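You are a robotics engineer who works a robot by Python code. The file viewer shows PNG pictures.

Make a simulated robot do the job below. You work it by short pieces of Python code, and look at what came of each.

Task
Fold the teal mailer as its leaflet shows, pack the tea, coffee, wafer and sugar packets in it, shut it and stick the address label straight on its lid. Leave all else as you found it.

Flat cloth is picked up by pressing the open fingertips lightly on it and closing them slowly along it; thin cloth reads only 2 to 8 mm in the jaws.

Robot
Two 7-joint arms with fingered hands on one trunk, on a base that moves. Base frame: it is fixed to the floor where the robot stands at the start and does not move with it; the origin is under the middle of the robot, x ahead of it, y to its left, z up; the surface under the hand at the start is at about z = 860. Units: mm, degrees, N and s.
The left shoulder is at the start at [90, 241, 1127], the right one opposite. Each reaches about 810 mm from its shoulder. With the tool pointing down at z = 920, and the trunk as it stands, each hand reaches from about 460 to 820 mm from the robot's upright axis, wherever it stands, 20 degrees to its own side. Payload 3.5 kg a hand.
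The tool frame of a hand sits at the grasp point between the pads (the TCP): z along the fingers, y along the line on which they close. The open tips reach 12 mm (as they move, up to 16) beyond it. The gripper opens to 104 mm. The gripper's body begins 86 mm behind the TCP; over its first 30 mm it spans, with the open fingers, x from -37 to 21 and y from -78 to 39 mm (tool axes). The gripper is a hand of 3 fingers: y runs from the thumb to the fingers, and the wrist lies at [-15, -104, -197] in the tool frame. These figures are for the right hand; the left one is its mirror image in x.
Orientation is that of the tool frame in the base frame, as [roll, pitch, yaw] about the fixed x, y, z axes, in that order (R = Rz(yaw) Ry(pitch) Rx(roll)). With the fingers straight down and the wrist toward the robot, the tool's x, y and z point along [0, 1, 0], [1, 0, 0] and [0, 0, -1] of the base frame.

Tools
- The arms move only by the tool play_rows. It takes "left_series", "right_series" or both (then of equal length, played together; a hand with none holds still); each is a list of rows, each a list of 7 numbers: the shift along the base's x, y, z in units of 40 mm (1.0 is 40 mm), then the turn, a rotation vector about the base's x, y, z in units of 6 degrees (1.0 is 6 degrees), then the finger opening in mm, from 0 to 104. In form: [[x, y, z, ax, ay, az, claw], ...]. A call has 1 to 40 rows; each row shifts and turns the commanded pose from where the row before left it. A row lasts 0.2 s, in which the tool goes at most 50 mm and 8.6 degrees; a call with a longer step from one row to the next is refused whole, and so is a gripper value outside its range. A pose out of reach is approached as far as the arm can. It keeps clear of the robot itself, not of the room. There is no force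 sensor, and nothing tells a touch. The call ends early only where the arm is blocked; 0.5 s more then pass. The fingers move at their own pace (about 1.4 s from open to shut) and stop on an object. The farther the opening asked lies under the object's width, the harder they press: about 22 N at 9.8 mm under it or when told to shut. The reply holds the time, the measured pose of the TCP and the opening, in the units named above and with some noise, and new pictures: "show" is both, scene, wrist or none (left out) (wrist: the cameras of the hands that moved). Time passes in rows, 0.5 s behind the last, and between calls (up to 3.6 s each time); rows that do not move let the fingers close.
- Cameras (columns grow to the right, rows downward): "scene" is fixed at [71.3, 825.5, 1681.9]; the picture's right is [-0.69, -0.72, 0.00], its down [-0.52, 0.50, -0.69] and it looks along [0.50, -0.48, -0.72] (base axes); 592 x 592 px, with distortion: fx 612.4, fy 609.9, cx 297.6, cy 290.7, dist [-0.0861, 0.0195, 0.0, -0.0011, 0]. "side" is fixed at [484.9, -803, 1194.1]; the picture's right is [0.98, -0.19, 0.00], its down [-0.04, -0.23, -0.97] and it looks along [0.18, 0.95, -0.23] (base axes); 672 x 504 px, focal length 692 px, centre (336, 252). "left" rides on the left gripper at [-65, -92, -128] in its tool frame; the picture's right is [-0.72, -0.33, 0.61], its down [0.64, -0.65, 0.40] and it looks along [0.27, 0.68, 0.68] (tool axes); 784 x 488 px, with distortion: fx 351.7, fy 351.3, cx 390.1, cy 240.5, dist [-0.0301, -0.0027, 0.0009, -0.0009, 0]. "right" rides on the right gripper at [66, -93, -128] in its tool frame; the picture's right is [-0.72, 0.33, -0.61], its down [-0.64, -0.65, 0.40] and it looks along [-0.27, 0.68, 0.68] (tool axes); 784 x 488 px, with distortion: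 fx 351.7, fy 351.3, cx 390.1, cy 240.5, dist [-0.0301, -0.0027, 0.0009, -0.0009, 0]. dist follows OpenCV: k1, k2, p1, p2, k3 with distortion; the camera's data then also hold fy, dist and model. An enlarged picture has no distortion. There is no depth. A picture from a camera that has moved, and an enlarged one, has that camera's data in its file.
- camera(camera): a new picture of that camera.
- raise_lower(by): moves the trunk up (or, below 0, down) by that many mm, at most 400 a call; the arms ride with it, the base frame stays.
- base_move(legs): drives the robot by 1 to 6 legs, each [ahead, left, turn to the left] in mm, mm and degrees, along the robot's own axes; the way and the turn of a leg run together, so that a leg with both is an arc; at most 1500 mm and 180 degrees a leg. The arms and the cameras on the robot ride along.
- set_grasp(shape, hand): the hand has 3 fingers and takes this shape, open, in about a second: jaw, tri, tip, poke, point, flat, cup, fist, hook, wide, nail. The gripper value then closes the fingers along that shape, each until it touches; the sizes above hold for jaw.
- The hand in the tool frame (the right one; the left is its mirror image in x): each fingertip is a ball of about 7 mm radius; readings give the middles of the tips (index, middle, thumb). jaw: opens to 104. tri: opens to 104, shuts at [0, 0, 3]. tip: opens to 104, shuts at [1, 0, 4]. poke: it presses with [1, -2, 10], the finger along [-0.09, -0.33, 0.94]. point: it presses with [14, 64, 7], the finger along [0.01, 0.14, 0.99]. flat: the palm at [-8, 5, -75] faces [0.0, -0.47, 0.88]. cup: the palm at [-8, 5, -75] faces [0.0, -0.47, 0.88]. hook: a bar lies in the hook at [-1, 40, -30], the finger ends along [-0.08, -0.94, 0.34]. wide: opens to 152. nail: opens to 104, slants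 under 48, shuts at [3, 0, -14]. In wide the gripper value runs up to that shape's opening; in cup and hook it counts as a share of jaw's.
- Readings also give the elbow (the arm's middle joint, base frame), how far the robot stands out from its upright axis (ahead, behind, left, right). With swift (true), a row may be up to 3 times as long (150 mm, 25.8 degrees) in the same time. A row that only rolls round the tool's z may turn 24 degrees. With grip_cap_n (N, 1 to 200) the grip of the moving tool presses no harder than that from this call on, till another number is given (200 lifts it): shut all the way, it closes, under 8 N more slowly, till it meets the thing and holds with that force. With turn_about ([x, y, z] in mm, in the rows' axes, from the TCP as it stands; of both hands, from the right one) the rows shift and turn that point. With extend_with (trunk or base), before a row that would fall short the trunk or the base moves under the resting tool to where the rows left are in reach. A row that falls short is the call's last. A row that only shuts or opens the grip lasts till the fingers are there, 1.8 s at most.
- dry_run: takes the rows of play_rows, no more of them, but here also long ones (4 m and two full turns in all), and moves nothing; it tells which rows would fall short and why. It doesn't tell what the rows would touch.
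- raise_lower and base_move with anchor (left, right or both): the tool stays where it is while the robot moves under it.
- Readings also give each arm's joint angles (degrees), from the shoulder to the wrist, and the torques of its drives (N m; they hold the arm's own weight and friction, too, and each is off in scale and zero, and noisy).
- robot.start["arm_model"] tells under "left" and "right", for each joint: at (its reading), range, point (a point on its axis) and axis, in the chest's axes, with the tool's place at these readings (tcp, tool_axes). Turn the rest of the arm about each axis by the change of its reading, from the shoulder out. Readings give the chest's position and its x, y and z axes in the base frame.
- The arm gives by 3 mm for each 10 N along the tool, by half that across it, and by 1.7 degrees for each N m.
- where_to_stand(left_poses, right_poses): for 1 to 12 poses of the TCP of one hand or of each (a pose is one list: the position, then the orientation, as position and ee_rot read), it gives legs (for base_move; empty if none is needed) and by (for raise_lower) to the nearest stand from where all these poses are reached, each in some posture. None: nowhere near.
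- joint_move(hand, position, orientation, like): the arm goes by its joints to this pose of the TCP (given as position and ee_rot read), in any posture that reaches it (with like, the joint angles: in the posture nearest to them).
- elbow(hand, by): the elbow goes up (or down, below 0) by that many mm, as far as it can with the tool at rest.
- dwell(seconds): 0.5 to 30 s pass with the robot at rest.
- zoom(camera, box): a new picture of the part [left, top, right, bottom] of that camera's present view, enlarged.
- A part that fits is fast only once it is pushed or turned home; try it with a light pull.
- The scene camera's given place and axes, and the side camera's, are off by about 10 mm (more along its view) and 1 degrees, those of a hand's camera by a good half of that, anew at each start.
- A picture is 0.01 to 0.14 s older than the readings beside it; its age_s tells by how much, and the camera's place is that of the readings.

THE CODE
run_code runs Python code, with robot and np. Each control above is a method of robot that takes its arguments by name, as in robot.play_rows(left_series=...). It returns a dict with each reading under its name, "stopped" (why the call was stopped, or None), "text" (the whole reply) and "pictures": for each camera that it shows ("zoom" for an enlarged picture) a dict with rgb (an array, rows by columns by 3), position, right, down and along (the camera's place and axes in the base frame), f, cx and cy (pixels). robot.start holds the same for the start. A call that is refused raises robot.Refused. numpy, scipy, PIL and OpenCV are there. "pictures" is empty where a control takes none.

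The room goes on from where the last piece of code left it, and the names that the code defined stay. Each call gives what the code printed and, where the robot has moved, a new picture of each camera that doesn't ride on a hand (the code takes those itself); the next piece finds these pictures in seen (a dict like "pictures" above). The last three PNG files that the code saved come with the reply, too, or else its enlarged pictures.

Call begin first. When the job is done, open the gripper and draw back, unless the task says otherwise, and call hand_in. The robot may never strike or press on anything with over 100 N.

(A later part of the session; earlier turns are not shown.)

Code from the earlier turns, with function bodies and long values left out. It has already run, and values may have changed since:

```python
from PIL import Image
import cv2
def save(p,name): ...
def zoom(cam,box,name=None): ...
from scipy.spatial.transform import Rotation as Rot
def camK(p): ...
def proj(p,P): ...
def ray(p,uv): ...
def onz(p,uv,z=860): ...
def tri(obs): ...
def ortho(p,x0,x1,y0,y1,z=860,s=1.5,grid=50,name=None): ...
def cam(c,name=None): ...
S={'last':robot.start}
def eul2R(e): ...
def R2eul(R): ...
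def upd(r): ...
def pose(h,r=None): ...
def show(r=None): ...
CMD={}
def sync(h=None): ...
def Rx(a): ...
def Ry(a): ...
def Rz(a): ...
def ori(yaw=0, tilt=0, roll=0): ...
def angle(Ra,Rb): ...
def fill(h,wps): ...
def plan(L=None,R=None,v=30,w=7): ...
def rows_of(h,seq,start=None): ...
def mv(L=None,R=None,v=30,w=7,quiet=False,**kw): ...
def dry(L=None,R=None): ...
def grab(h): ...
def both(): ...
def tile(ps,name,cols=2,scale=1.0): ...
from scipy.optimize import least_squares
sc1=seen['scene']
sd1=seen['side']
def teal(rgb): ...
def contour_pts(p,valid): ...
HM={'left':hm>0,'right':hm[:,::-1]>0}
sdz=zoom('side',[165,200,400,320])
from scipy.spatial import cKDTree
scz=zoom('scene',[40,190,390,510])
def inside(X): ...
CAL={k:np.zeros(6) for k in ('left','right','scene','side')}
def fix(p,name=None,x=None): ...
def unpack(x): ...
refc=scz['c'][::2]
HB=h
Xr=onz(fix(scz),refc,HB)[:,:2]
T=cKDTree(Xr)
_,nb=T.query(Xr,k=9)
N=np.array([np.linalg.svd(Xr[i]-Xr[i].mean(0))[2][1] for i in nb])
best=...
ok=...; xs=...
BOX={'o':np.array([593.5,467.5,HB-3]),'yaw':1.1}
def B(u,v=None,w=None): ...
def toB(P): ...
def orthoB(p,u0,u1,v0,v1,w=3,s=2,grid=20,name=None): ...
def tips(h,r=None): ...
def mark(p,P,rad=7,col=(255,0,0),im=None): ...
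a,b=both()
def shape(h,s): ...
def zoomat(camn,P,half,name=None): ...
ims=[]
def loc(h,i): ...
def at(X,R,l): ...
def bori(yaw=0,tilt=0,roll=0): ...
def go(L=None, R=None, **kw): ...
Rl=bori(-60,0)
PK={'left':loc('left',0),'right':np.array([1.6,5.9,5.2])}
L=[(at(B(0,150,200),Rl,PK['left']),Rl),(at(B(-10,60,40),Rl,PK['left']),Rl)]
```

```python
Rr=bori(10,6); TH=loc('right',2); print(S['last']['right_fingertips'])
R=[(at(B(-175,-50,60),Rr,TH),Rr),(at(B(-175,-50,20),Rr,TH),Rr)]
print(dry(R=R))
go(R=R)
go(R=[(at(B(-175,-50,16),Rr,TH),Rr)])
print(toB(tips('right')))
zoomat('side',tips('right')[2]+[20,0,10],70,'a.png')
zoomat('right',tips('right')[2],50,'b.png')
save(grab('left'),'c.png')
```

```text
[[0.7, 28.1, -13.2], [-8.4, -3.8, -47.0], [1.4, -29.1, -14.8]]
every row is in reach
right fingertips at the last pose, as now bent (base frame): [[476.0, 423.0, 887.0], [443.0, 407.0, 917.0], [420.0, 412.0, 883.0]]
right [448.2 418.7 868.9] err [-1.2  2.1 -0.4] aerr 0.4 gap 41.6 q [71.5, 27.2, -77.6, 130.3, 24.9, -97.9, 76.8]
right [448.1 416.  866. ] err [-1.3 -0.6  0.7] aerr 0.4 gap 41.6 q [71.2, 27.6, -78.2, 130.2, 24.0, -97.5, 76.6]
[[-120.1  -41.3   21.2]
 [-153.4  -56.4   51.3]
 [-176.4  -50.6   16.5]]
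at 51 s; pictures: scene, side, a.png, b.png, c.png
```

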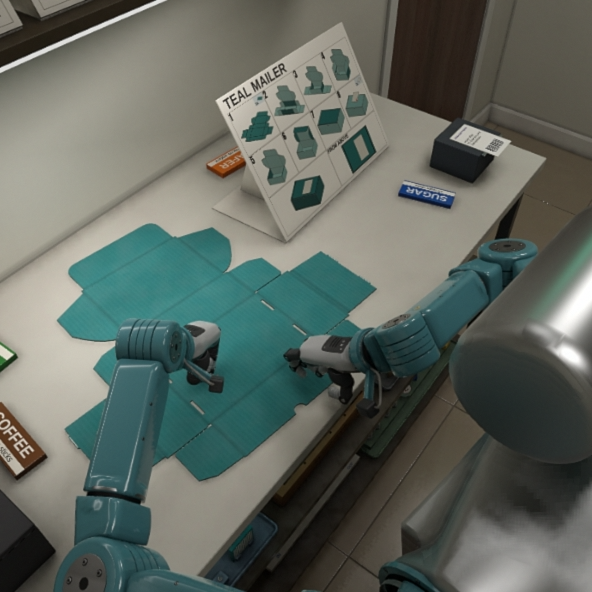

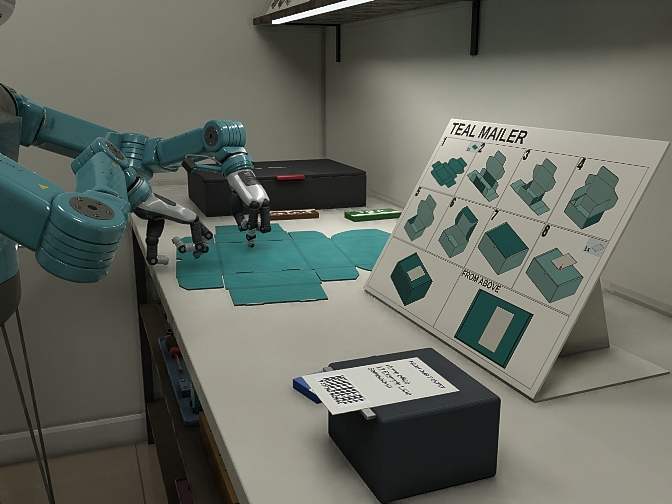

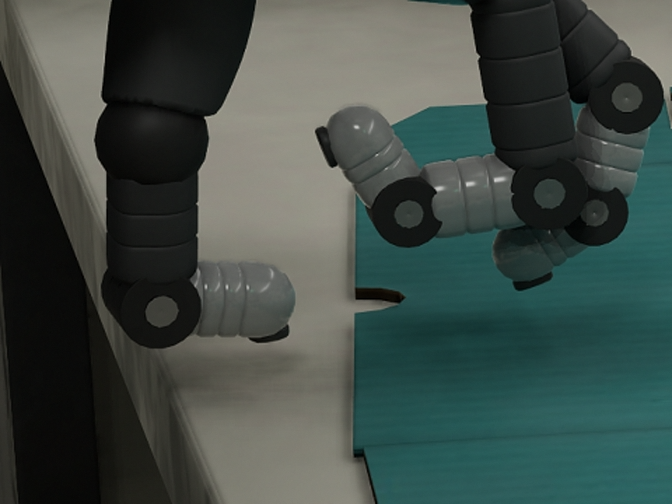

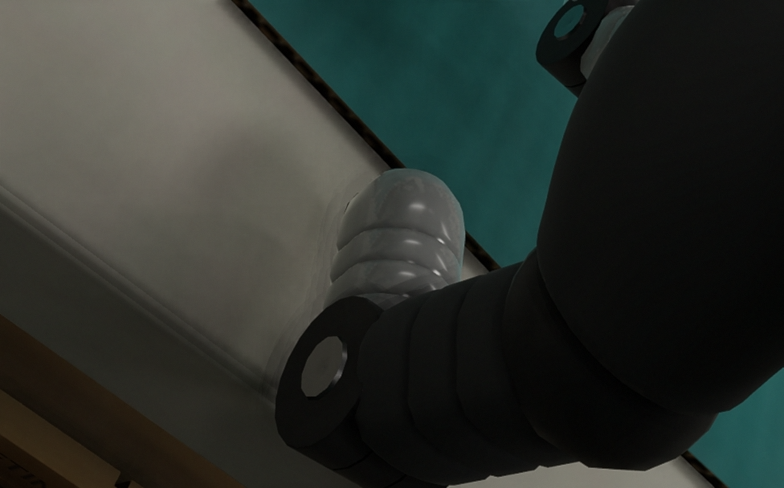

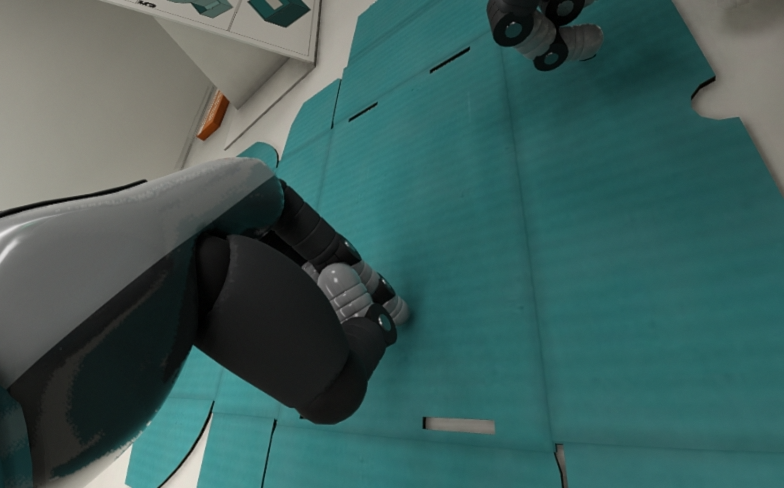

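```python
Rr=bori(3,5)
def st(h,tag=''):
    print(tag,h,'tips',toB(tips(h)).round(1).tolist(),'err',pose(h)[0]-CMD[h]['p'],'tq',S['last'][h+'_joint torques'])
go(R=[(at(B(-170,-50,14),Rr,TH),Rr)],quiet=True)
for w in [12,10.5,9,7.5]:
    mv(R=[(at(B(-170,-50,w),Rr,TH),Rr)],quiet=True); st('right',w)
ims=[zoomat('side',tips('right')[2]+[20,0,10],70)]
for u in [-164,-161,-158]:
    mv(R=[(at(B(u,-50,7.5),Rr,TH),Rr)],v=2,quiet=True); st('right',u)
    ims.append(zoomat('side',tips('right')[2]+[20,0,10],70))
tile(ims,'a.png')
```

```text
12 right tips [[-110.7, -46.9, 15.3], [-144.8, -58.0, 46.2], [-167.8, -49.6, 12.0]] err [ 2.2  0.7 -0.1] tq [8.49, 0.23, 3.33, 1.95, -0.62, 0.2, 0.1]
10.5 right tips [[-111.5, -47.1, 13.3], [-145.6, -58.2, 44.2], [-168.6, -49.7, 10.0]] err [ 1.4  0.5 -0.6] tq [8.44, 0.22, 3.73, 2.19, -0.5, 0.22, 0.04]
9 right tips [[-111.6, -47.1, 11.8], [-145.7, -58.2, 42.7], [-168.7, -49.7, 8.5]] err [ 1.3  0.5 -0.6] tq [8.65, 0.01, 3.57, 2.02, -0.52, 0.13, 0.08]
7.5 right tips [[-110.0, -47.9, 10.5], [-144.1, -59.0, 41.4], [-167.1, -50.5, 7.2]] err [ 2.9 -0.3 -0.4] tq [8.3, 0.15, 3.69, 2.23, -0.46, 0.2, 0.01]
-164 right tips [[-104.4, -48.1, 10.2], [-138.5, -59.0, 41.1], [-161.5, -50.2, 6.9]] err [ 2.5 -0.2 -0.7] tq [9.22, 0.47, 3.72, 2.0, -0.92, 0.16, 0.16]
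-161 right tips [[-102.0, -48.8, 9.9], [-136.2, -59.7, 40.8], [-160.5, -51.9, 6.7]] err [ 1.9 -1.  -1. ] tq [9.52, 0.45, 4.11, 1.65, -1.28, 0.33, 0.19]
-158 right tips [[-100.3, -48.9, 10.4], [-134.4, -59.7, 41.4], [-157.3, -50.8, 7.8]] err [ 0.6 -1.1 -0.4] tq [9.84, -0.22, 4.39, 1.41, -1.53, 0.43, 0.25]
at 58 s; pictures: scene, side, a.png
```

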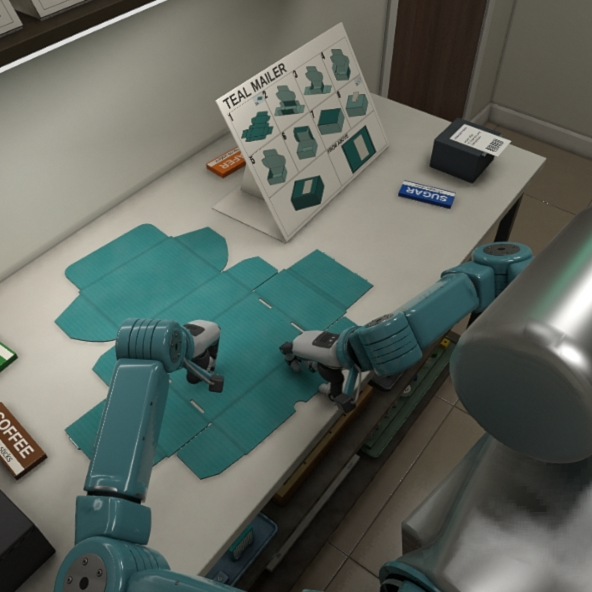

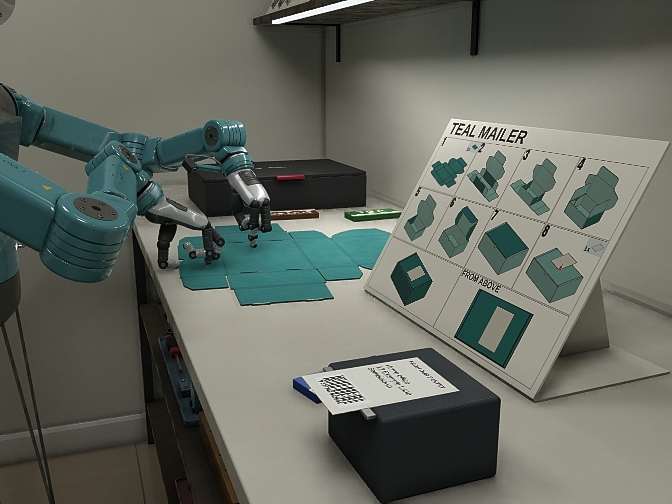

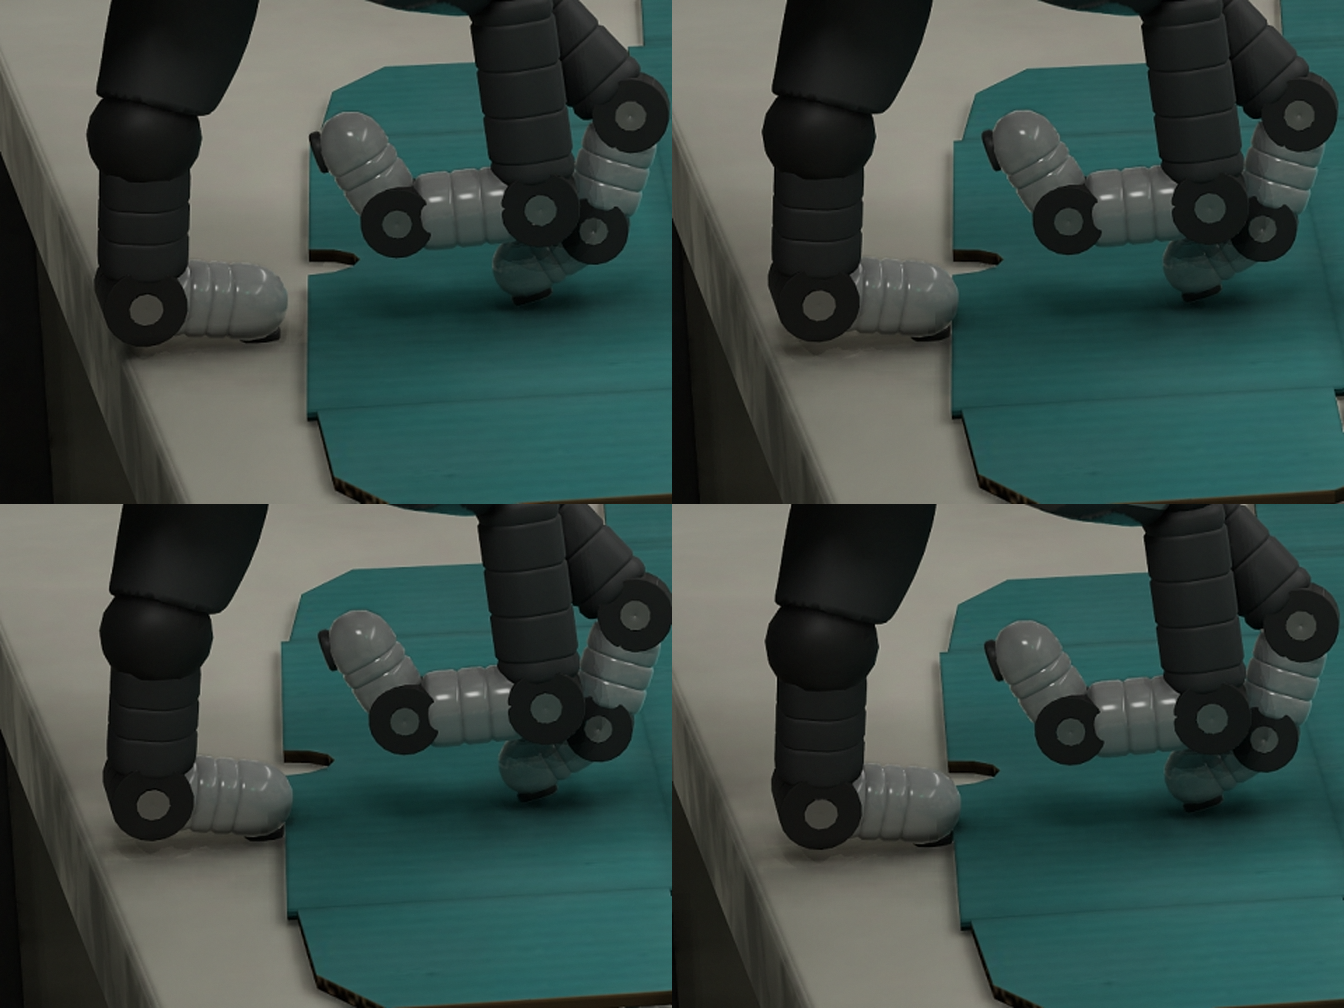

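```python
ims=[]
for u,w in [(-157.5,11),(-156.5,16)]:
    mv(R=[(at(B(u,-50,w),Rr,TH),Rr)],v=2,quiet=True); st('right',u)
    ims.append(zoomat('side',tips('right')[2]+[20,0,10],70))
st('left')
tile(ims,'a.png')
```

```text
-157.5 right tips [[-99.3, -48.8, 12.4], [-133.4, -59.7, 43.4], [-156.3, -50.7, 9.8]] err [ 1.1 -1.1 -1.9] tq [9.86, -0.46, 4.28, 1.49, -1.33, 0.2, 0.16]
-156.5 right tips [[-97.5, -47.6, 19.6], [-131.7, -58.4, 50.5], [-153.9, -49.4, 17.0]] err [1.9 0.2 0.2] tq [8.63, -0.85, 3.51, 2.15, -0.61, 0.09, 0.12]
 left tips [[-9.8, 61.1, 9.0], [-3.0, 72.0, 59.8], [-16.6, 64.3, 54.9]] err [ 0.4 -0.4  5.1] tq [10.76, 2.03, 3.3, 0.92, 0.22, -0.72, 0.12]
at 61 s; pictures: scene, side, a.png
```

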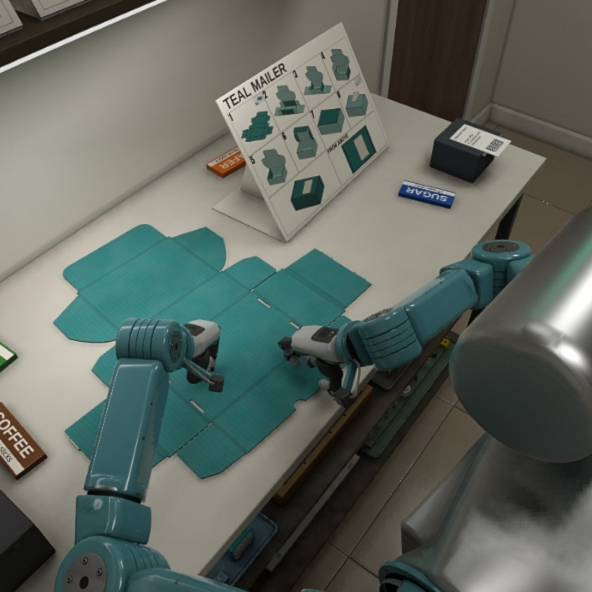

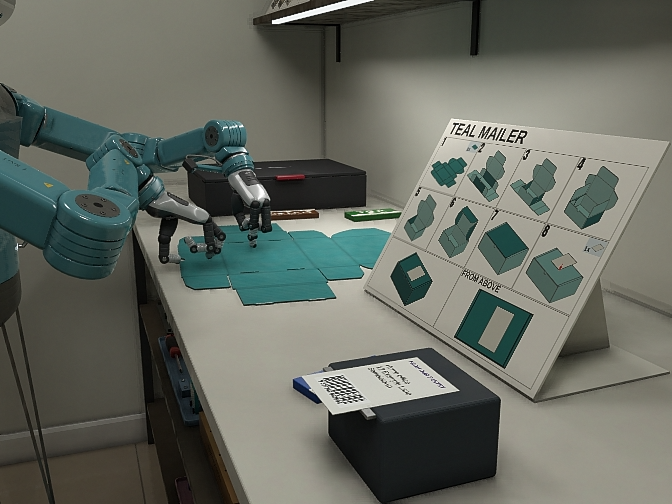

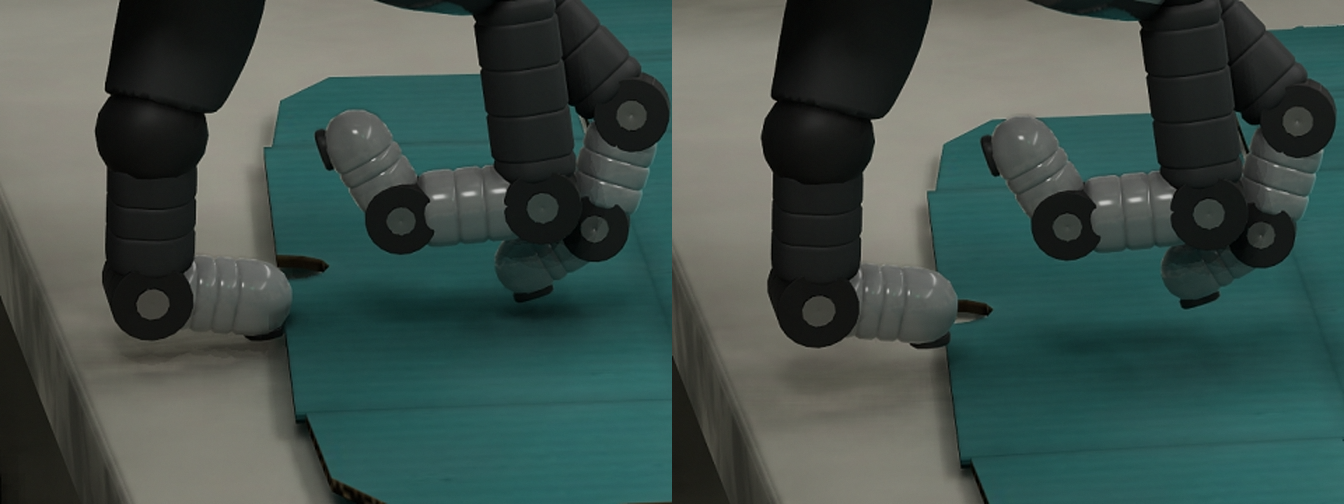

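```python
def mir(poly): return [(u,-v) for u,v in poly]
PAN={}
def addp(n,par,pt,ax,poly): PAN[n]=dict(par=par,pt=np.array([pt[0],pt[1],1.5]),ax=np.array([ax[0],ax[1],0.]),poly=np.array(poly,float))
addp('base',None,(0,0),(0,1),[(-76.5,-118),(76.5,-118),(76.5,118),(-76.5,118)])
addp('front','base',(-76.5,0),(0,1),[(-76.5,-115.5),(-155.5,-115.5),(-155.5,-11),(-149,-8),(-145,0),(-149,8),(-155.5,11),(-155.5,115.5),(-76.5,115.5)])
addp('back','base',(76.5,0),(0,-1),[(76.5,-115.5),(155.5,-115.5),(155.5,115.5),(76.5,115.5)])
addp('lid','back',(155.5,0),(0,-1),[(155.5,-107.5),(304.5,-107.5),(304.5,107.5),(155.5,107.5)])
addp('tuck','lid',(304.5,0),(0,-1),[(304.5,-102.5),(355,-102.5),(370,-96),(377,-81),(377,81),(370,96),(355,102.5),(304.5,102.5)])
ear=[(80,115.5),(80,183),(84,187),(138,187),(150,162),(153,115.5)]
dust=[(158,107),(162,126),(172,143),(192,160),(221,177),(273,177),(297,107)]
for s_,sg in (('L',1),('R',-1)):
    m=(lambda p:p) if sg>0 else mir
    addp('eb'+s_,'back',(0,115.5*sg),(sg,0),m(ear))
    addp('ef'+s_,'front',(0,115.5*sg),(sg,0),m([(-u,v) for u,v in ear]))
    addp('dust'+s_,'lid',(0,106.5*sg),(sg,0),m(dust))
    addp('side'+s_,'base',(0,118*sg),(sg,0),m([(-77.5,118),(-77.5,198),(77.5,198),(77.5,118)]))
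    addp('top'+s_,'side'+s_,(0,198*sg),(sg,0),m([(-73.5,198),(-73.5,204.5),(73.5,204.5),(73.5,198)]))
    addp('in'+s_,'top'+s_,(0,204.5*sg),(sg,0),m([(-73.5,204.5),(-70.5,281),(-54,281),(-53,284),(-27,284),(-26,281),(26,281),(27,284),(53,284),(54,281),(70.5,281),(73.5,204.5)]))
ANG={n:0. for n in PAN}
def PT(n,A=None):
    A=A or ANG; p=PAN[n]
    if p['par'] is None: return np.eye(3),np.zeros(3)
    R,t=PT(p['par'],A); Q=Rot.from_rotvec(np.radians(A[n])*p['ax']).as_matrix()
    return R@Q, R@(p['pt']-Q@p['pt'])+t
def PP(n,P,A=None):
    R,t=PT(n,A); return np.array(P,float)@R.T+t
def outline(n,A=None,w=3):
    P=PAN[n]['poly']; return PP(n,np.c_[P,np.full(len(P),w)],A)
def dens(P,step=6):
    out=[]
    for a,b in zip(P,np.roll(P,-1,0)):
        k=max(1,int(np.linalg.norm(b-a)/step)); out+=[a+(b-a)*j/k for j in range(k)]
    return np.array(out)
SLOTS=[np.array([(su*25,sv*109.5,3),(su*56,sv*109.5,3),(su*56,sv*114,3),(su*25,sv*114,3)],float) for su in(1,-1) for sv in(1,-1)]
def over(p,names=None,A=None,name=None,w=3):
    im=np.ascontiguousarray(p['rgb'].copy())
    polys=[outline(n,A,w) for n in (names or PAN)]+(SLOTS if names is None or 'base' in names else [])
    for P in polys:
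        for uv in proj(p,B(dens(P,4))):
            if 0<=uv[0]<im.shape[1]-1 and 0<=uv[1]<im.shape[0]-1: im[int(round(uv[1])),int(round(uv[0]))]=(255,40,40)
    if name: Image.fromarray(im).save(name)
    return im
def scz_(box=[40,190,390,510]):
    z=zoom('scene',box); z['hand']='scene'; return fix(z)
def sdz_(box=[150,150,410,320]):
    z=zoom('side',box); z['hand']='side'; return fix(z)
def hc(h): return fix(grab(h))
def fitflat(p,names,thr=(25,15,10,6,4,3,2.5),valid=None):
    if valid is None:
        valid=HM[p['hand']] if p['hand'] in HM else np.ones(p['rgb'].shape[:2],bool)
    X=onz(p,contour_pts(p,valid),BOX['o'][2]+3)[:,:2]; T=cKDTree(X)
    allp={n:dens(outline(n,{k:0 for k in PAN}),2)[:,:2] for n in PAN}; M=[]
    for n in names:
        oth=cKDTree(np.concatenate([allp[k] for k in PAN if k!=n])); d,_=oth.query(allp[n]); M.append(allp[n][d>5])
    if 'base' in names: M+=[dens(s,2)[:,:2] for s in SLOTS]
    M=np.concatenate(M); q=np.r_[BOX['o'][:2],BOX['yaw']]
    W=lambda q,M: q[:2]+M@Rz(q[2])[:2,:2].T
    for t in thr:
        for _ in range(6):
            d,i=T.query(W(q,M)); ok=d<t
            q=q+least_squares(lambda e:(W(q+e,M[ok])-X[i[ok]]).ravel(),np.zeros(3),loss='soft_l1').x
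    print('fit',q.round(2),'inl',ok.sum(),'/',len(M),'rms %.2f'%np.sqrt((d[ok]**2).mean()))
    BOX['o'][:2]=q[:2]; BOX['yaw']=q[2]
z=scz_(); fitflat(z,['tuck','dustL','dustR','ebR','inR','inL','ebL','sideR'])
over(z,name='a.png')
over(hc('left'),name='b.png')
over(zoomat('side',B(-120,-100,0),80),name='c.png')
```

```text
fit [599.  465.6   2.8] inl 724 / 780 rms 0.84
at 61 s; pictures: a.png, b.png, c.png
```

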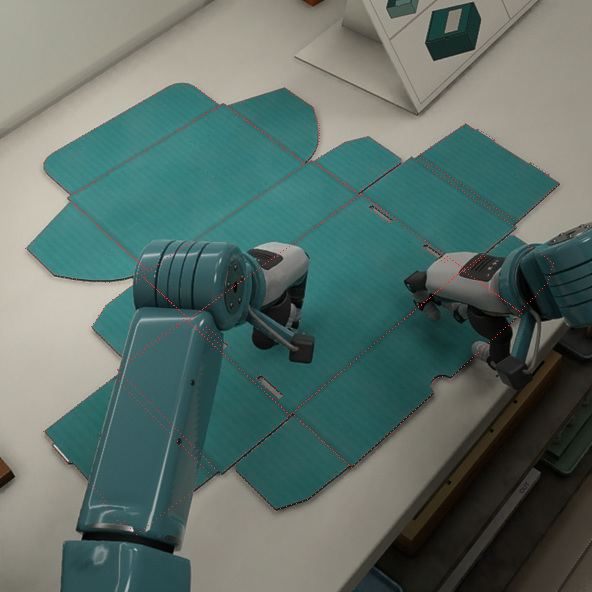

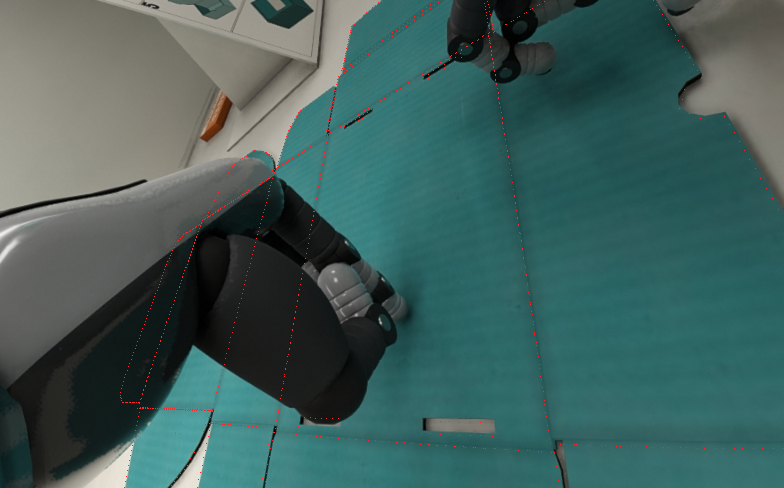

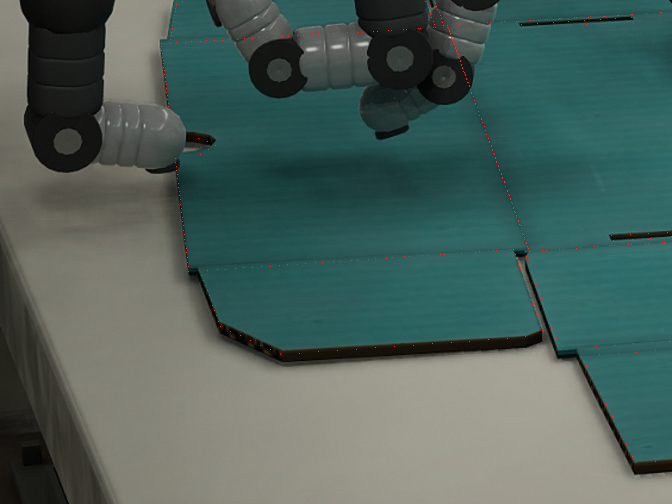

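```python
Rr=bori(0,5)
mv(R=[(at(B(-172,-35,16),Rr,TH),Rr)],quiet=True)
go(R=[(at(B(-172,-35,10),Rr,TH),Rr)],quiet=True)
for w in [8,6.5,5,3.5]:
    mv(R=[(at(B(-172,-35,w),Rr,TH),Rr)],quiet=True); st('right',w); print(loc('right',2))
zoomat('side',tips('right')[2]+[10,0,0],50,'a.png');
```

```text
8 right tips [[-114.4, -36.0, 10.3], [-149.1, -45.0, 41.3], [-170.9, -34.9, 7.9]] err [ 0.4 -0.2 -1. ] tq [8.62, -0.17, 3.45, 1.99, -0.61, 0.19, 0.12]
[  1.7 -28.4 -15.5]
6.5 right tips [[-112.5, -35.1, 10.7], [-147.2, -44.1, 41.6], [-169.0, -33.9, 8.1]] err [2.3 0.9 0.8] tq [7.88, 0.37, 3.2, 1.51, -0.43, 0.21, 0.02]
[  1.7 -28.4 -15.5]
5 right tips [[-112.3, -33.9, 10.4], [-147.5, -44.2, 41.1], [-169.4, -34.0, 7.7]] err [1.9 0.8 1.8] tq [7.57, 0.35, 2.59, 1.46, -0.14, 0.18, 0.04]
[  1.7 -28.4 -15.5]
3.5 right tips [[-112.8, -34.1, 9.8], [-148.1, -44.4, 40.5], [-169.9, -34.1, 7.1]] err [1.4 0.6 2.7] tq [6.62, 0.74, 1.8, 1.3, -0.08, 0.23, 0.14]
[  1.7 -28.4 -15.5]
at 64 s; pictures: scene, side, a.png
```

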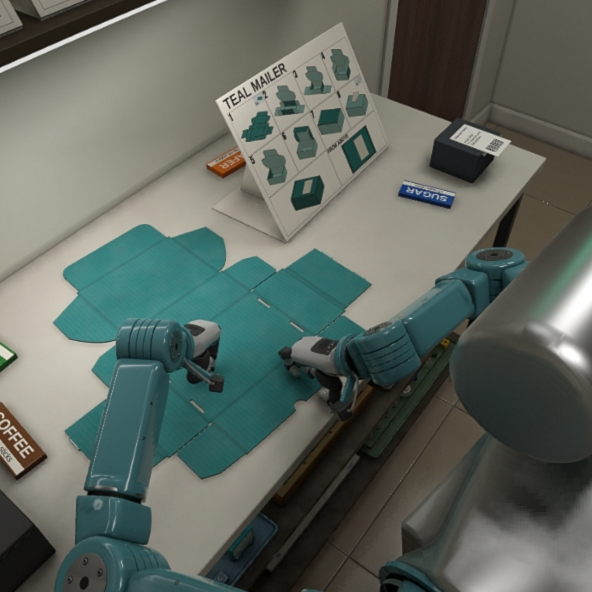

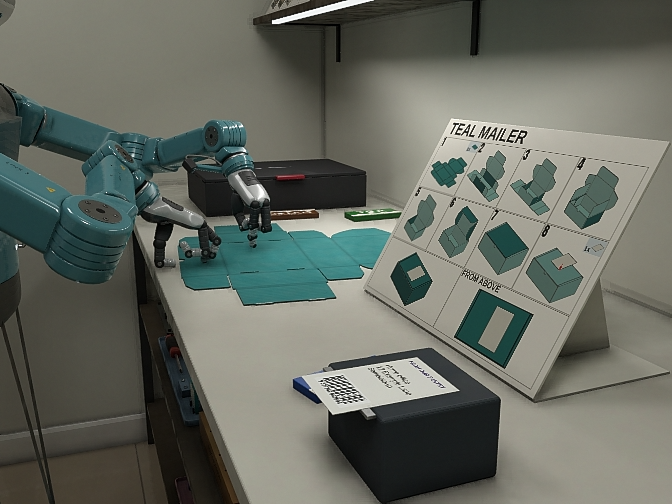

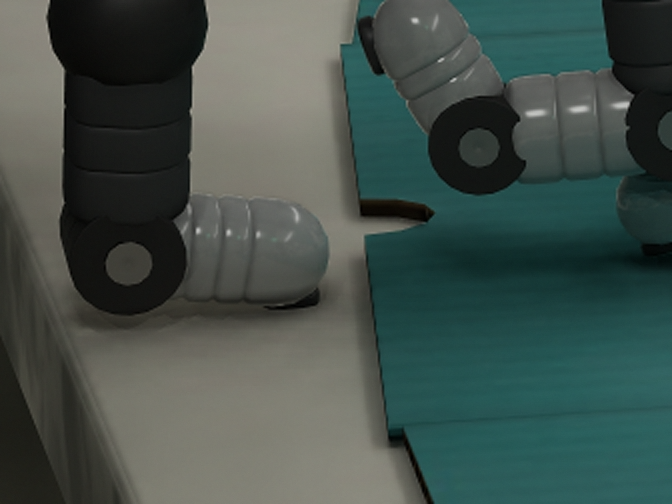

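```python
def avgtips(h,n=3):
    T=[];E=[]
    for _ in range(n):
        upd(robot.dwell(seconds=0.5)); T.append(toB(tips(h))); E.append(pose(h)[0]-CMD[h]['p'])
    return np.mean(T,0),np.mean(E,0)
ims=[]
for tl in [3,6,9,12]:
    Rr=bori(0,tl); TH=loc('right',2)
    mv(R=[(at(B(-170,-35,12),Rr,TH),Rr),(at(B(-170,-35,4),Rr,TH),Rr)],v=4,quiet=True)
    T_,E_=avgtips('right'); print(tl,T_[0],T_[2],E_,S['last']['right_joint torques'])
    ims.append(zoomat('side',tips('right')[2]+[20,0,0],60))
tile(ims,'a.png')
```

```text
3 [-111.7  -36.9    9.2] [-167.5  -35.4    7. ] [ 2.6 -0.4  3.3] [6.13, 1.11, 1.17, 1.34, 0.99, -0.21, -0.11]
6 [-111.5  -36.5   11.2] [-168.1  -36.3    7.3] [ 1.9 -1.2  3.1] [6.81, 0.71, 1.75, 1.05, 0.41, 0.07, -0.06]
9 [-113.1  -36.5   14.5] [-169.4  -36.3    7.6] [ 0.6 -1.3  3.4] [7.2, 0.03, 2.14, 1.16, -0.08, 0.03, 0.03]
12 [-114.2  -34.6   17.7] [-170.4  -35.     7.7] [-0.1  0.6  3.7] [6.55, 0.84, 1.58, 1.24, 0.37, -0.07, -0.06]
at 76 s; pictures: scene, side, a.png
```

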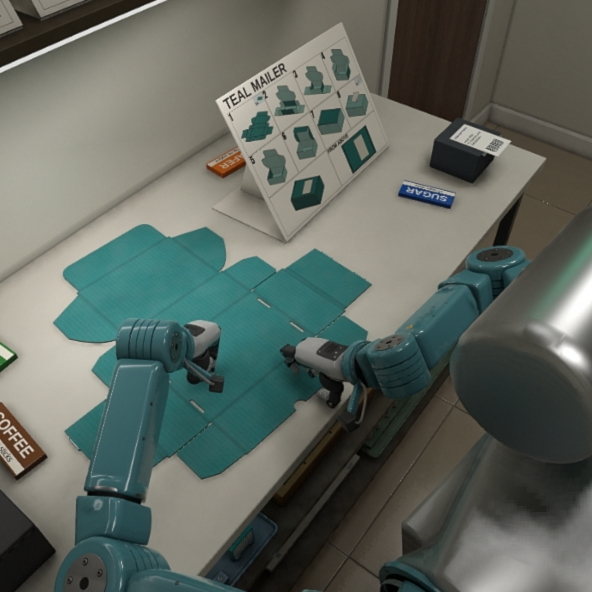

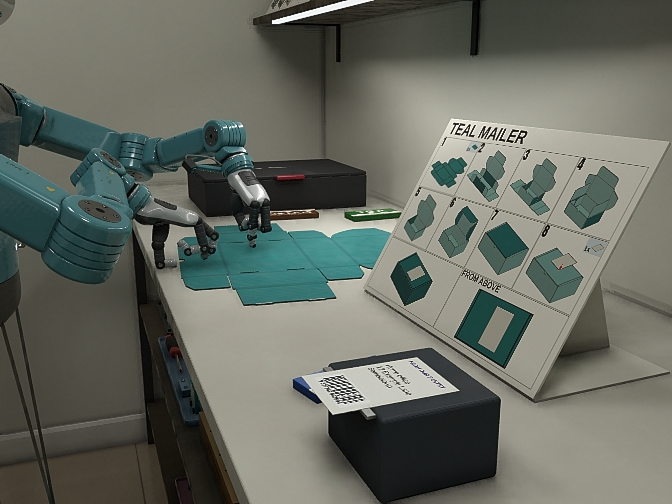

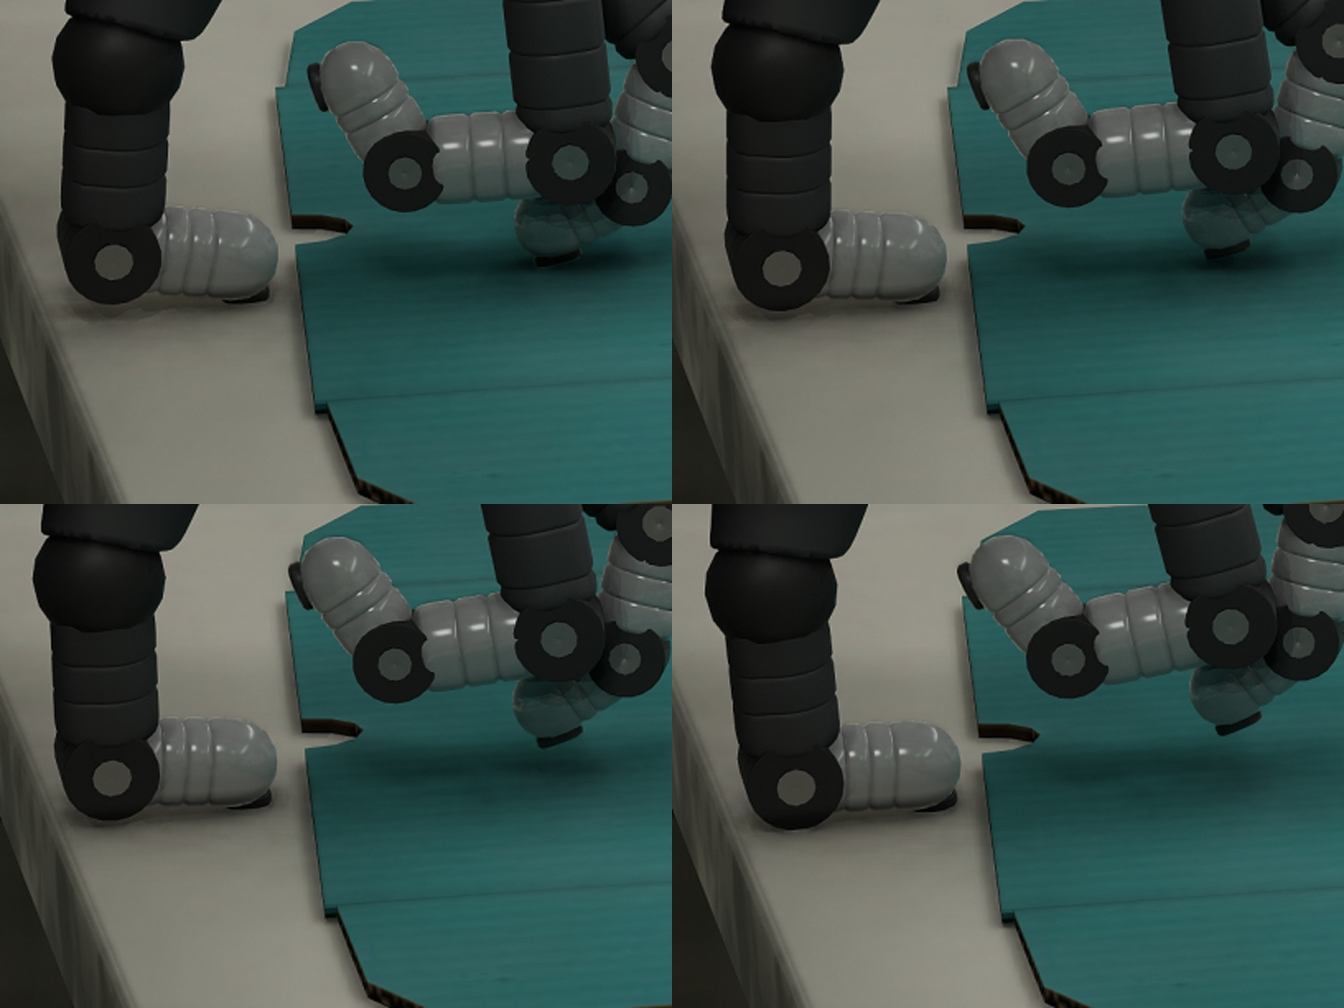

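```python
Rr=bori(0,8)
lp=CMD['left']['p'].copy()
mv(L=[(lp-[0,0,2],None)],R=[(at(B(-170,-35,6),Rr,TH),Rr)],v=4,quiet=True)
ims=[]
for u,w in [(-164,6),(-161.5,6),(-159.5,6.5),(-158.5,12)]:
    mv(R=[(at(B(u,-35,w),Rr,TH),Rr)],v=2,quiet=True); st('right',u)
    ims.append(zoomat('side',B(-150,-35,10),50))
tile(ims,'a.png')
```

```text
-164 right tips [[-106.8, -35.6, 14.3], [-143.2, -45.7, 42.7], [-165.0, -35.4, 7.2]] err [ 0.8 -0.3  2.1] tq [7.67, 0.42, 2.64, 1.25, -0.54, 0.15, 0.1]
-161.5 right tips [[-104.3, -36.4, 13.1], [-140.6, -46.4, 41.5], [-162.4, -36.3, 6.0]] err [ 0.9 -1.1  0.9] tq [8.92, 0.52, 3.43, 0.55, -0.95, 0.08, 0.01]
-159.5 right tips [[-104.1, -34.6, 14.6], [-140.4, -44.6, 43.0], [-162.3, -34.5, 7.5]] err [-1.   0.6  1.9] tq [8.8, 1.23, 3.32, 0.1, -1.38, 0.1, 0.08]
-158.5 right tips [[-102.5, -36.2, 15.6], [-138.9, -46.2, 44.0], [-158.4, -36.8, 8.8]] err [-0.3 -1.1 -2.6] tq [10.08, 0.08, 4.49, 1.61, -1.64, 0.37, 0.23]
at 80 s; pictures: scene, side, a.png
```

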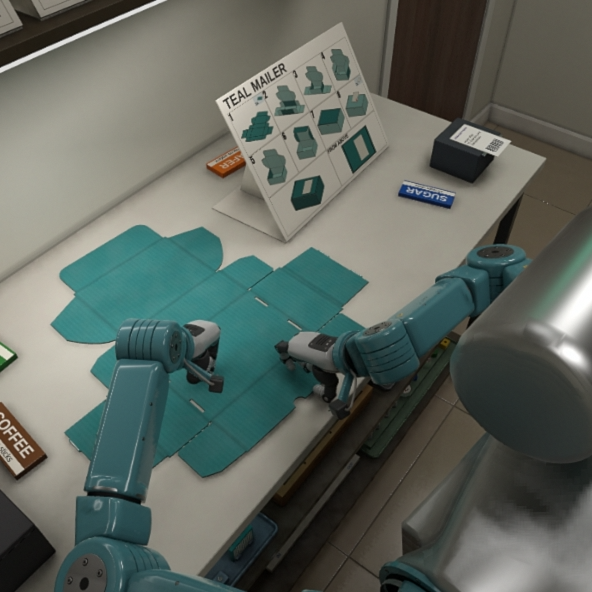

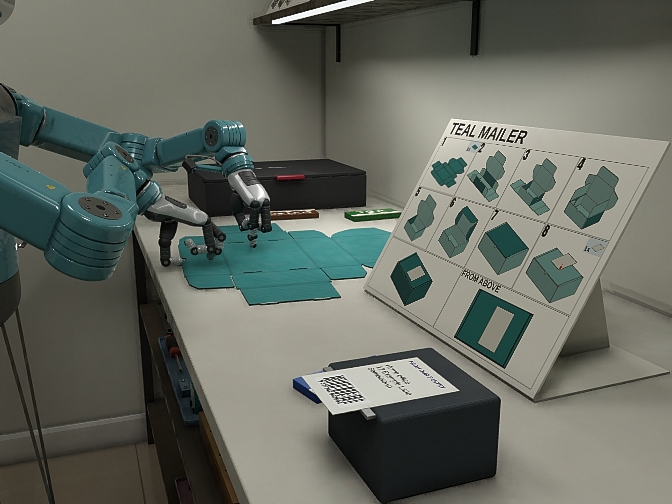

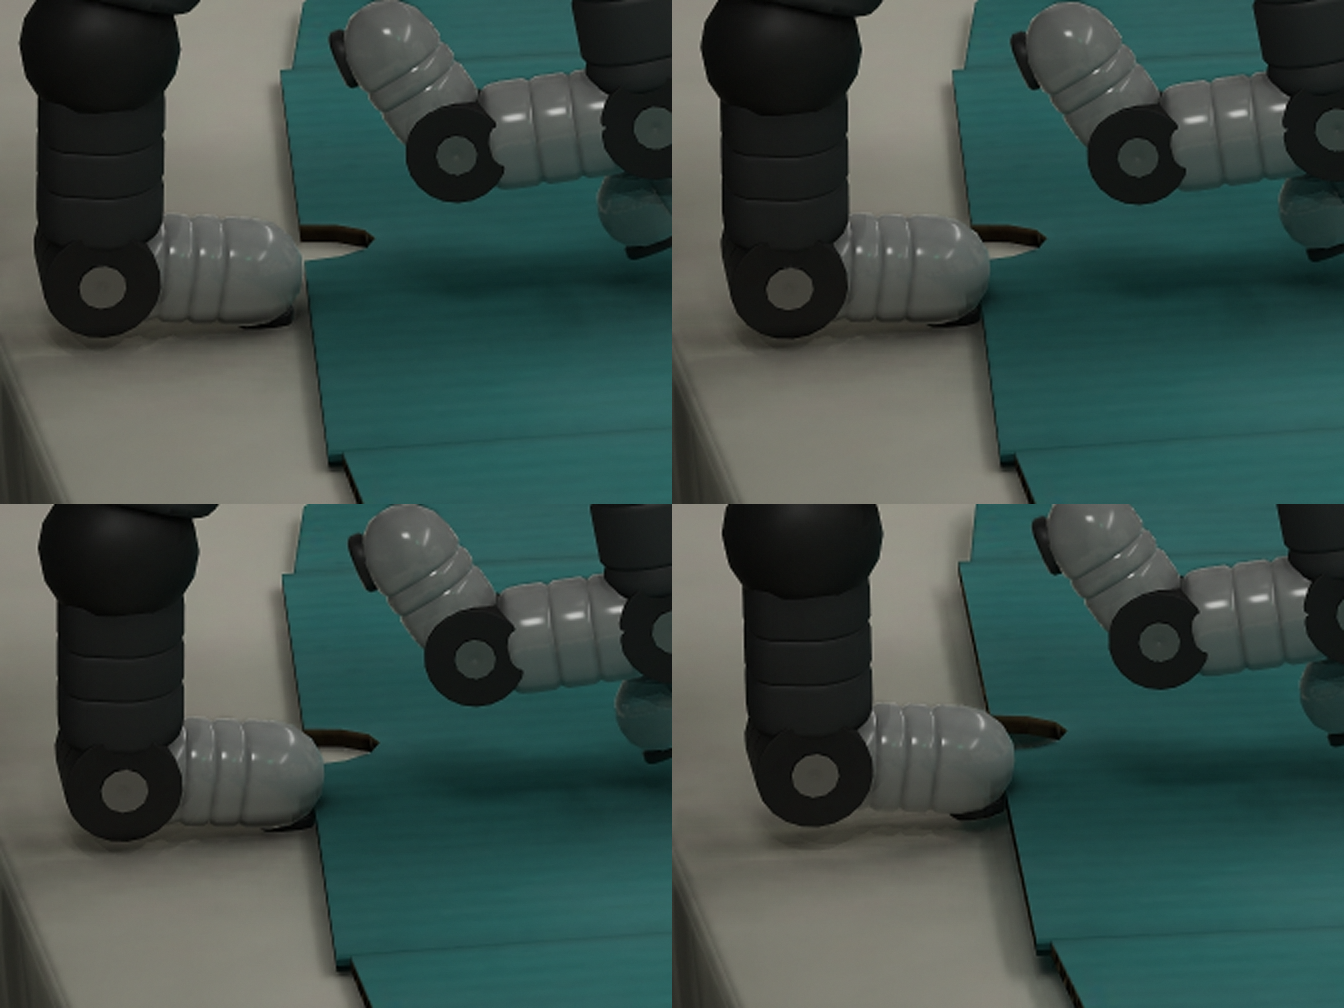

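```python
ims=[]
for u,w in [(-158,15),(-157.3,19),(-156.3,23),(-155,27)]:
    mv(R=[(at(B(u,-35,w),Rr,TH),Rr)],v=2,quiet=True); st('right',u)
    ims.append(zoomat('side',B(-150,-35,15),50))
tile(ims,'a.png')
```

```text
-158 right tips [[-102.2, -36.5, 18.4], [-138.6, -46.5, 46.8], [-158.9, -35.8, 11.4]] err [-0.5 -1.3 -2.8] tq [10.36, 0.31, 4.66, 1.46, -1.61, 0.36, 0.18]
-157.3 right tips [[-100.7, -36.6, 22.4], [-137.1, -46.6, 50.8], [-157.4, -35.9, 15.4]] err [ 0.3 -1.5 -2.8] tq [10.43, -0.43, 4.83, 1.63, -1.55, 0.57, 0.26]
-156.3 right tips [[-98.6, -35.0, 27.0], [-135.0, -45.0, 55.4], [-155.3, -34.2, 20.0]] err [ 1.3  0.3 -2.2] tq [9.08, -0.02, 3.72, 2.22, -0.54, 0.19, 0.04]
-155 right tips [[-97.7, -35.4, 32.6], [-134.2, -45.4, 61.0], [-154.4, -35.2, 26.2]] err [ 0.9 -0.2 -0.6] tq [9.38, -1.26, 3.7, 1.98, -0.52, 0.09, 0.03]
at 84 s; pictures: scene, side, a.png
```

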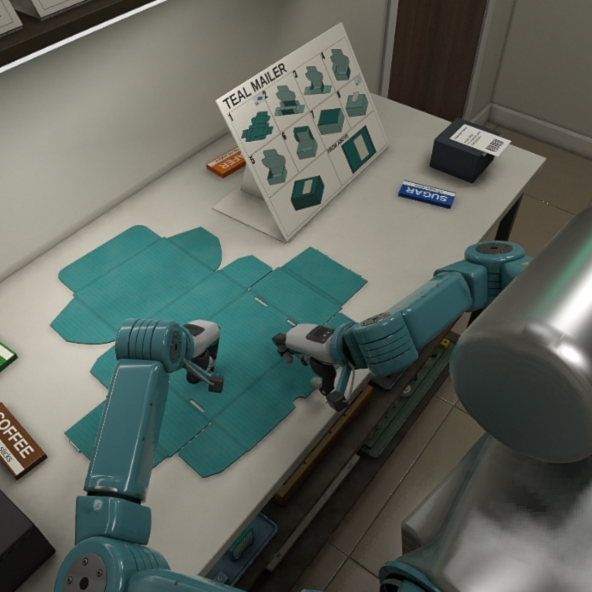

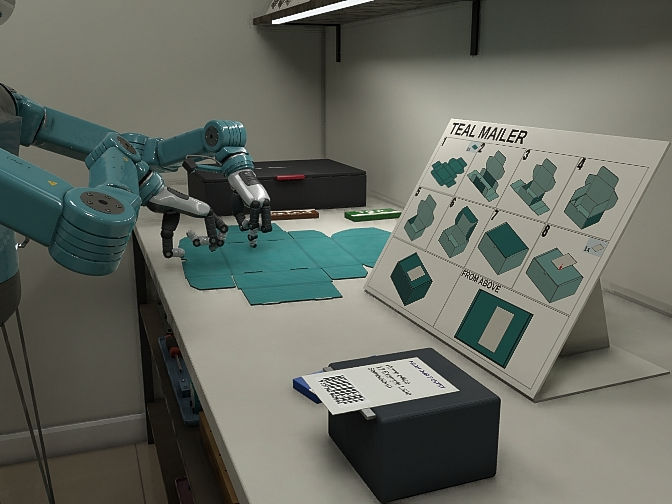

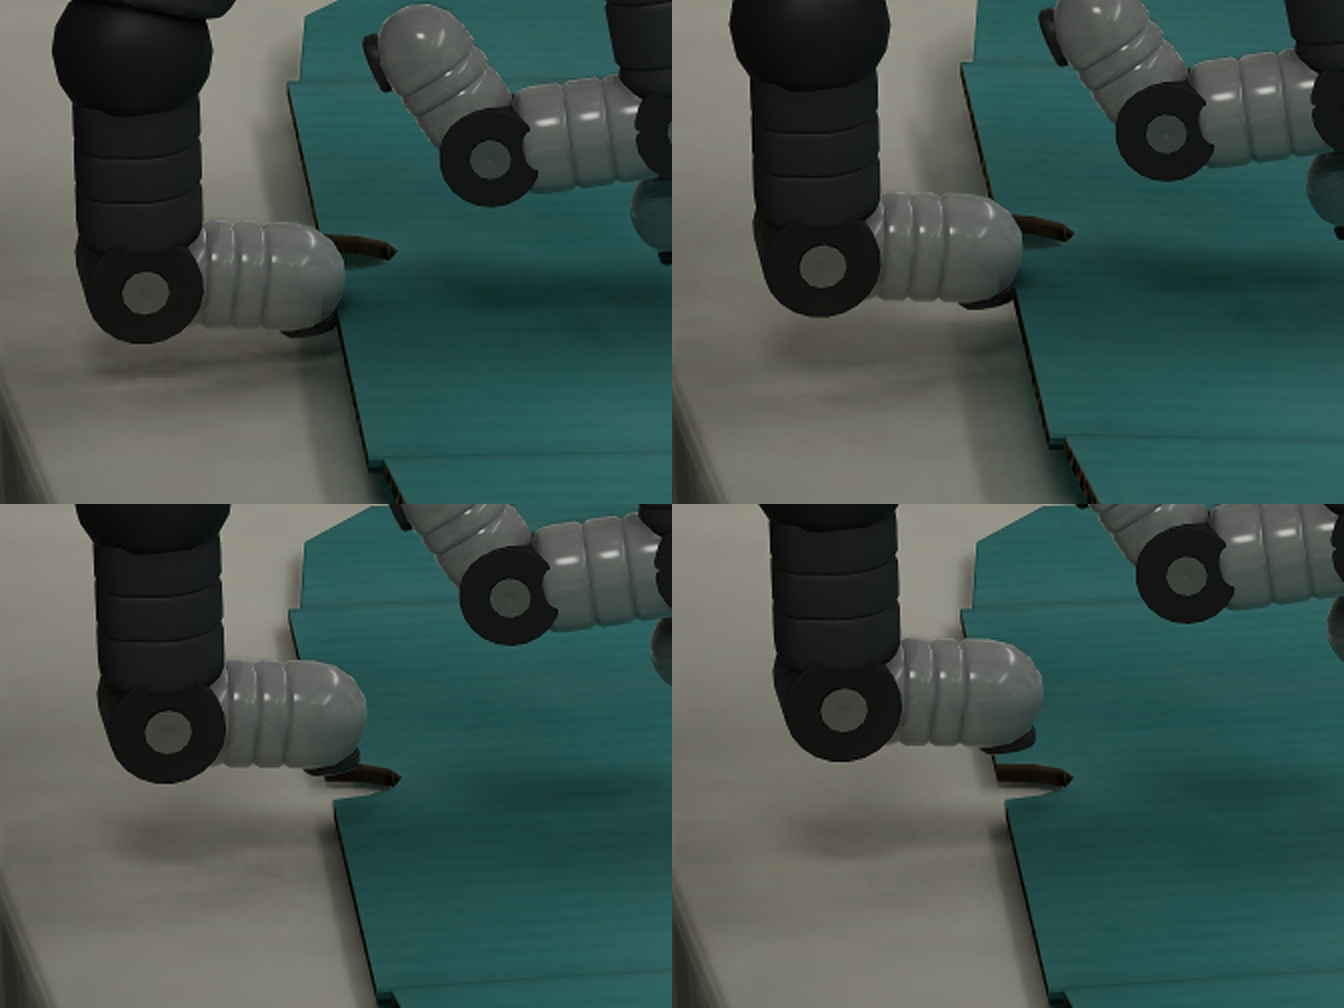

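```python
sync('left'); sync('right')
mv(L=[(CMD['left']['p']+[0,0,70],None)],R=[(CMD['right']['p']+[-10,-40,40],None)],quiet=True)
shape('left','jaw')
z=scz_(); fitflat(z,['tuck','dustL','dustR','ebR','inR','inL','ebL','sideR'])
Rl=bori(-88,0)
L=[(B(-25,25,60),Rl),(B(-25,25,25),Rl)]
print(dry(L=L))
go(L=L); go(L=[(B(-25,25,18),Rl)]); print(S['last']['left_fingertips'])
for w in [14,12,10,8]:
    mv(L=[(B(-25,25,w),Rl)],quiet=True); st('left',w)
```

```text
fit [602.8 466.5   4.1] inl 632 / 780 rms 0.83
every row is in reach
left fingertips at the last pose, as now bent (base frame): [[575.0, 433.0, 876.0], [592.0, 433.0, 875.0], [569.0, 550.0, 878.0]]
left [576.1 489.7 884.9] err [ 0.   0.  -1.1] aerr 0.1 gap 104.0 q [78.2, 18.1, -58.5, 72.7, 84.2, -75.3, -39.0]
left [576.5 490.1 880.3] err [0.4 0.4 1.3] aerr 0.1 gap 104.0 q [77.7, 18.1, -58.6, 72.5, 83.9, -74.8, -39.3]
[[-6.1, 58.8, 2.8], [10.8, 59.2, 4.1], [-1.2, -59.9, 2.4]]
14 left tips [[-27.6, -35.1, 10.6], [-10.7, -34.9, 9.3], [-26.9, 83.7, 11.0]] err [ 1.5 -1.  -0.6] tq [16.94, 0.55, 6.4, 1.67, 0.39, 0.64, 0.17]
12 left tips [[-28.1, -34.4, 11.7], [-11.2, -34.2, 10.4], [-27.4, 84.4, 11.9]] err [ 0.9 -0.4  2.4] tq [15.43, 1.34, 6.08, 1.88, 0.34, 0.51, 0.11]
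10 left tips [[-28.3, -34.4, 11.5], [-11.4, -34.3, 10.2], [-27.2, 84.4, 11.1]] err [ 0.9 -0.4  3.9] tq [13.93, 1.49, 5.02, 1.46, 0.09, 0.2, 0.14]
8 left tips [[-28.6, -35.1, 10.7], [-11.6, -35.0, 9.5], [-27.9, 83.7, 9.5]] err [ 0.5 -1.1  4.7] tq [12.79, 1.1, 4.0, 1.31, -0.09, 0.15, 0.08]
at 91 s; pictures: scene, side, 167_zoom.png
```

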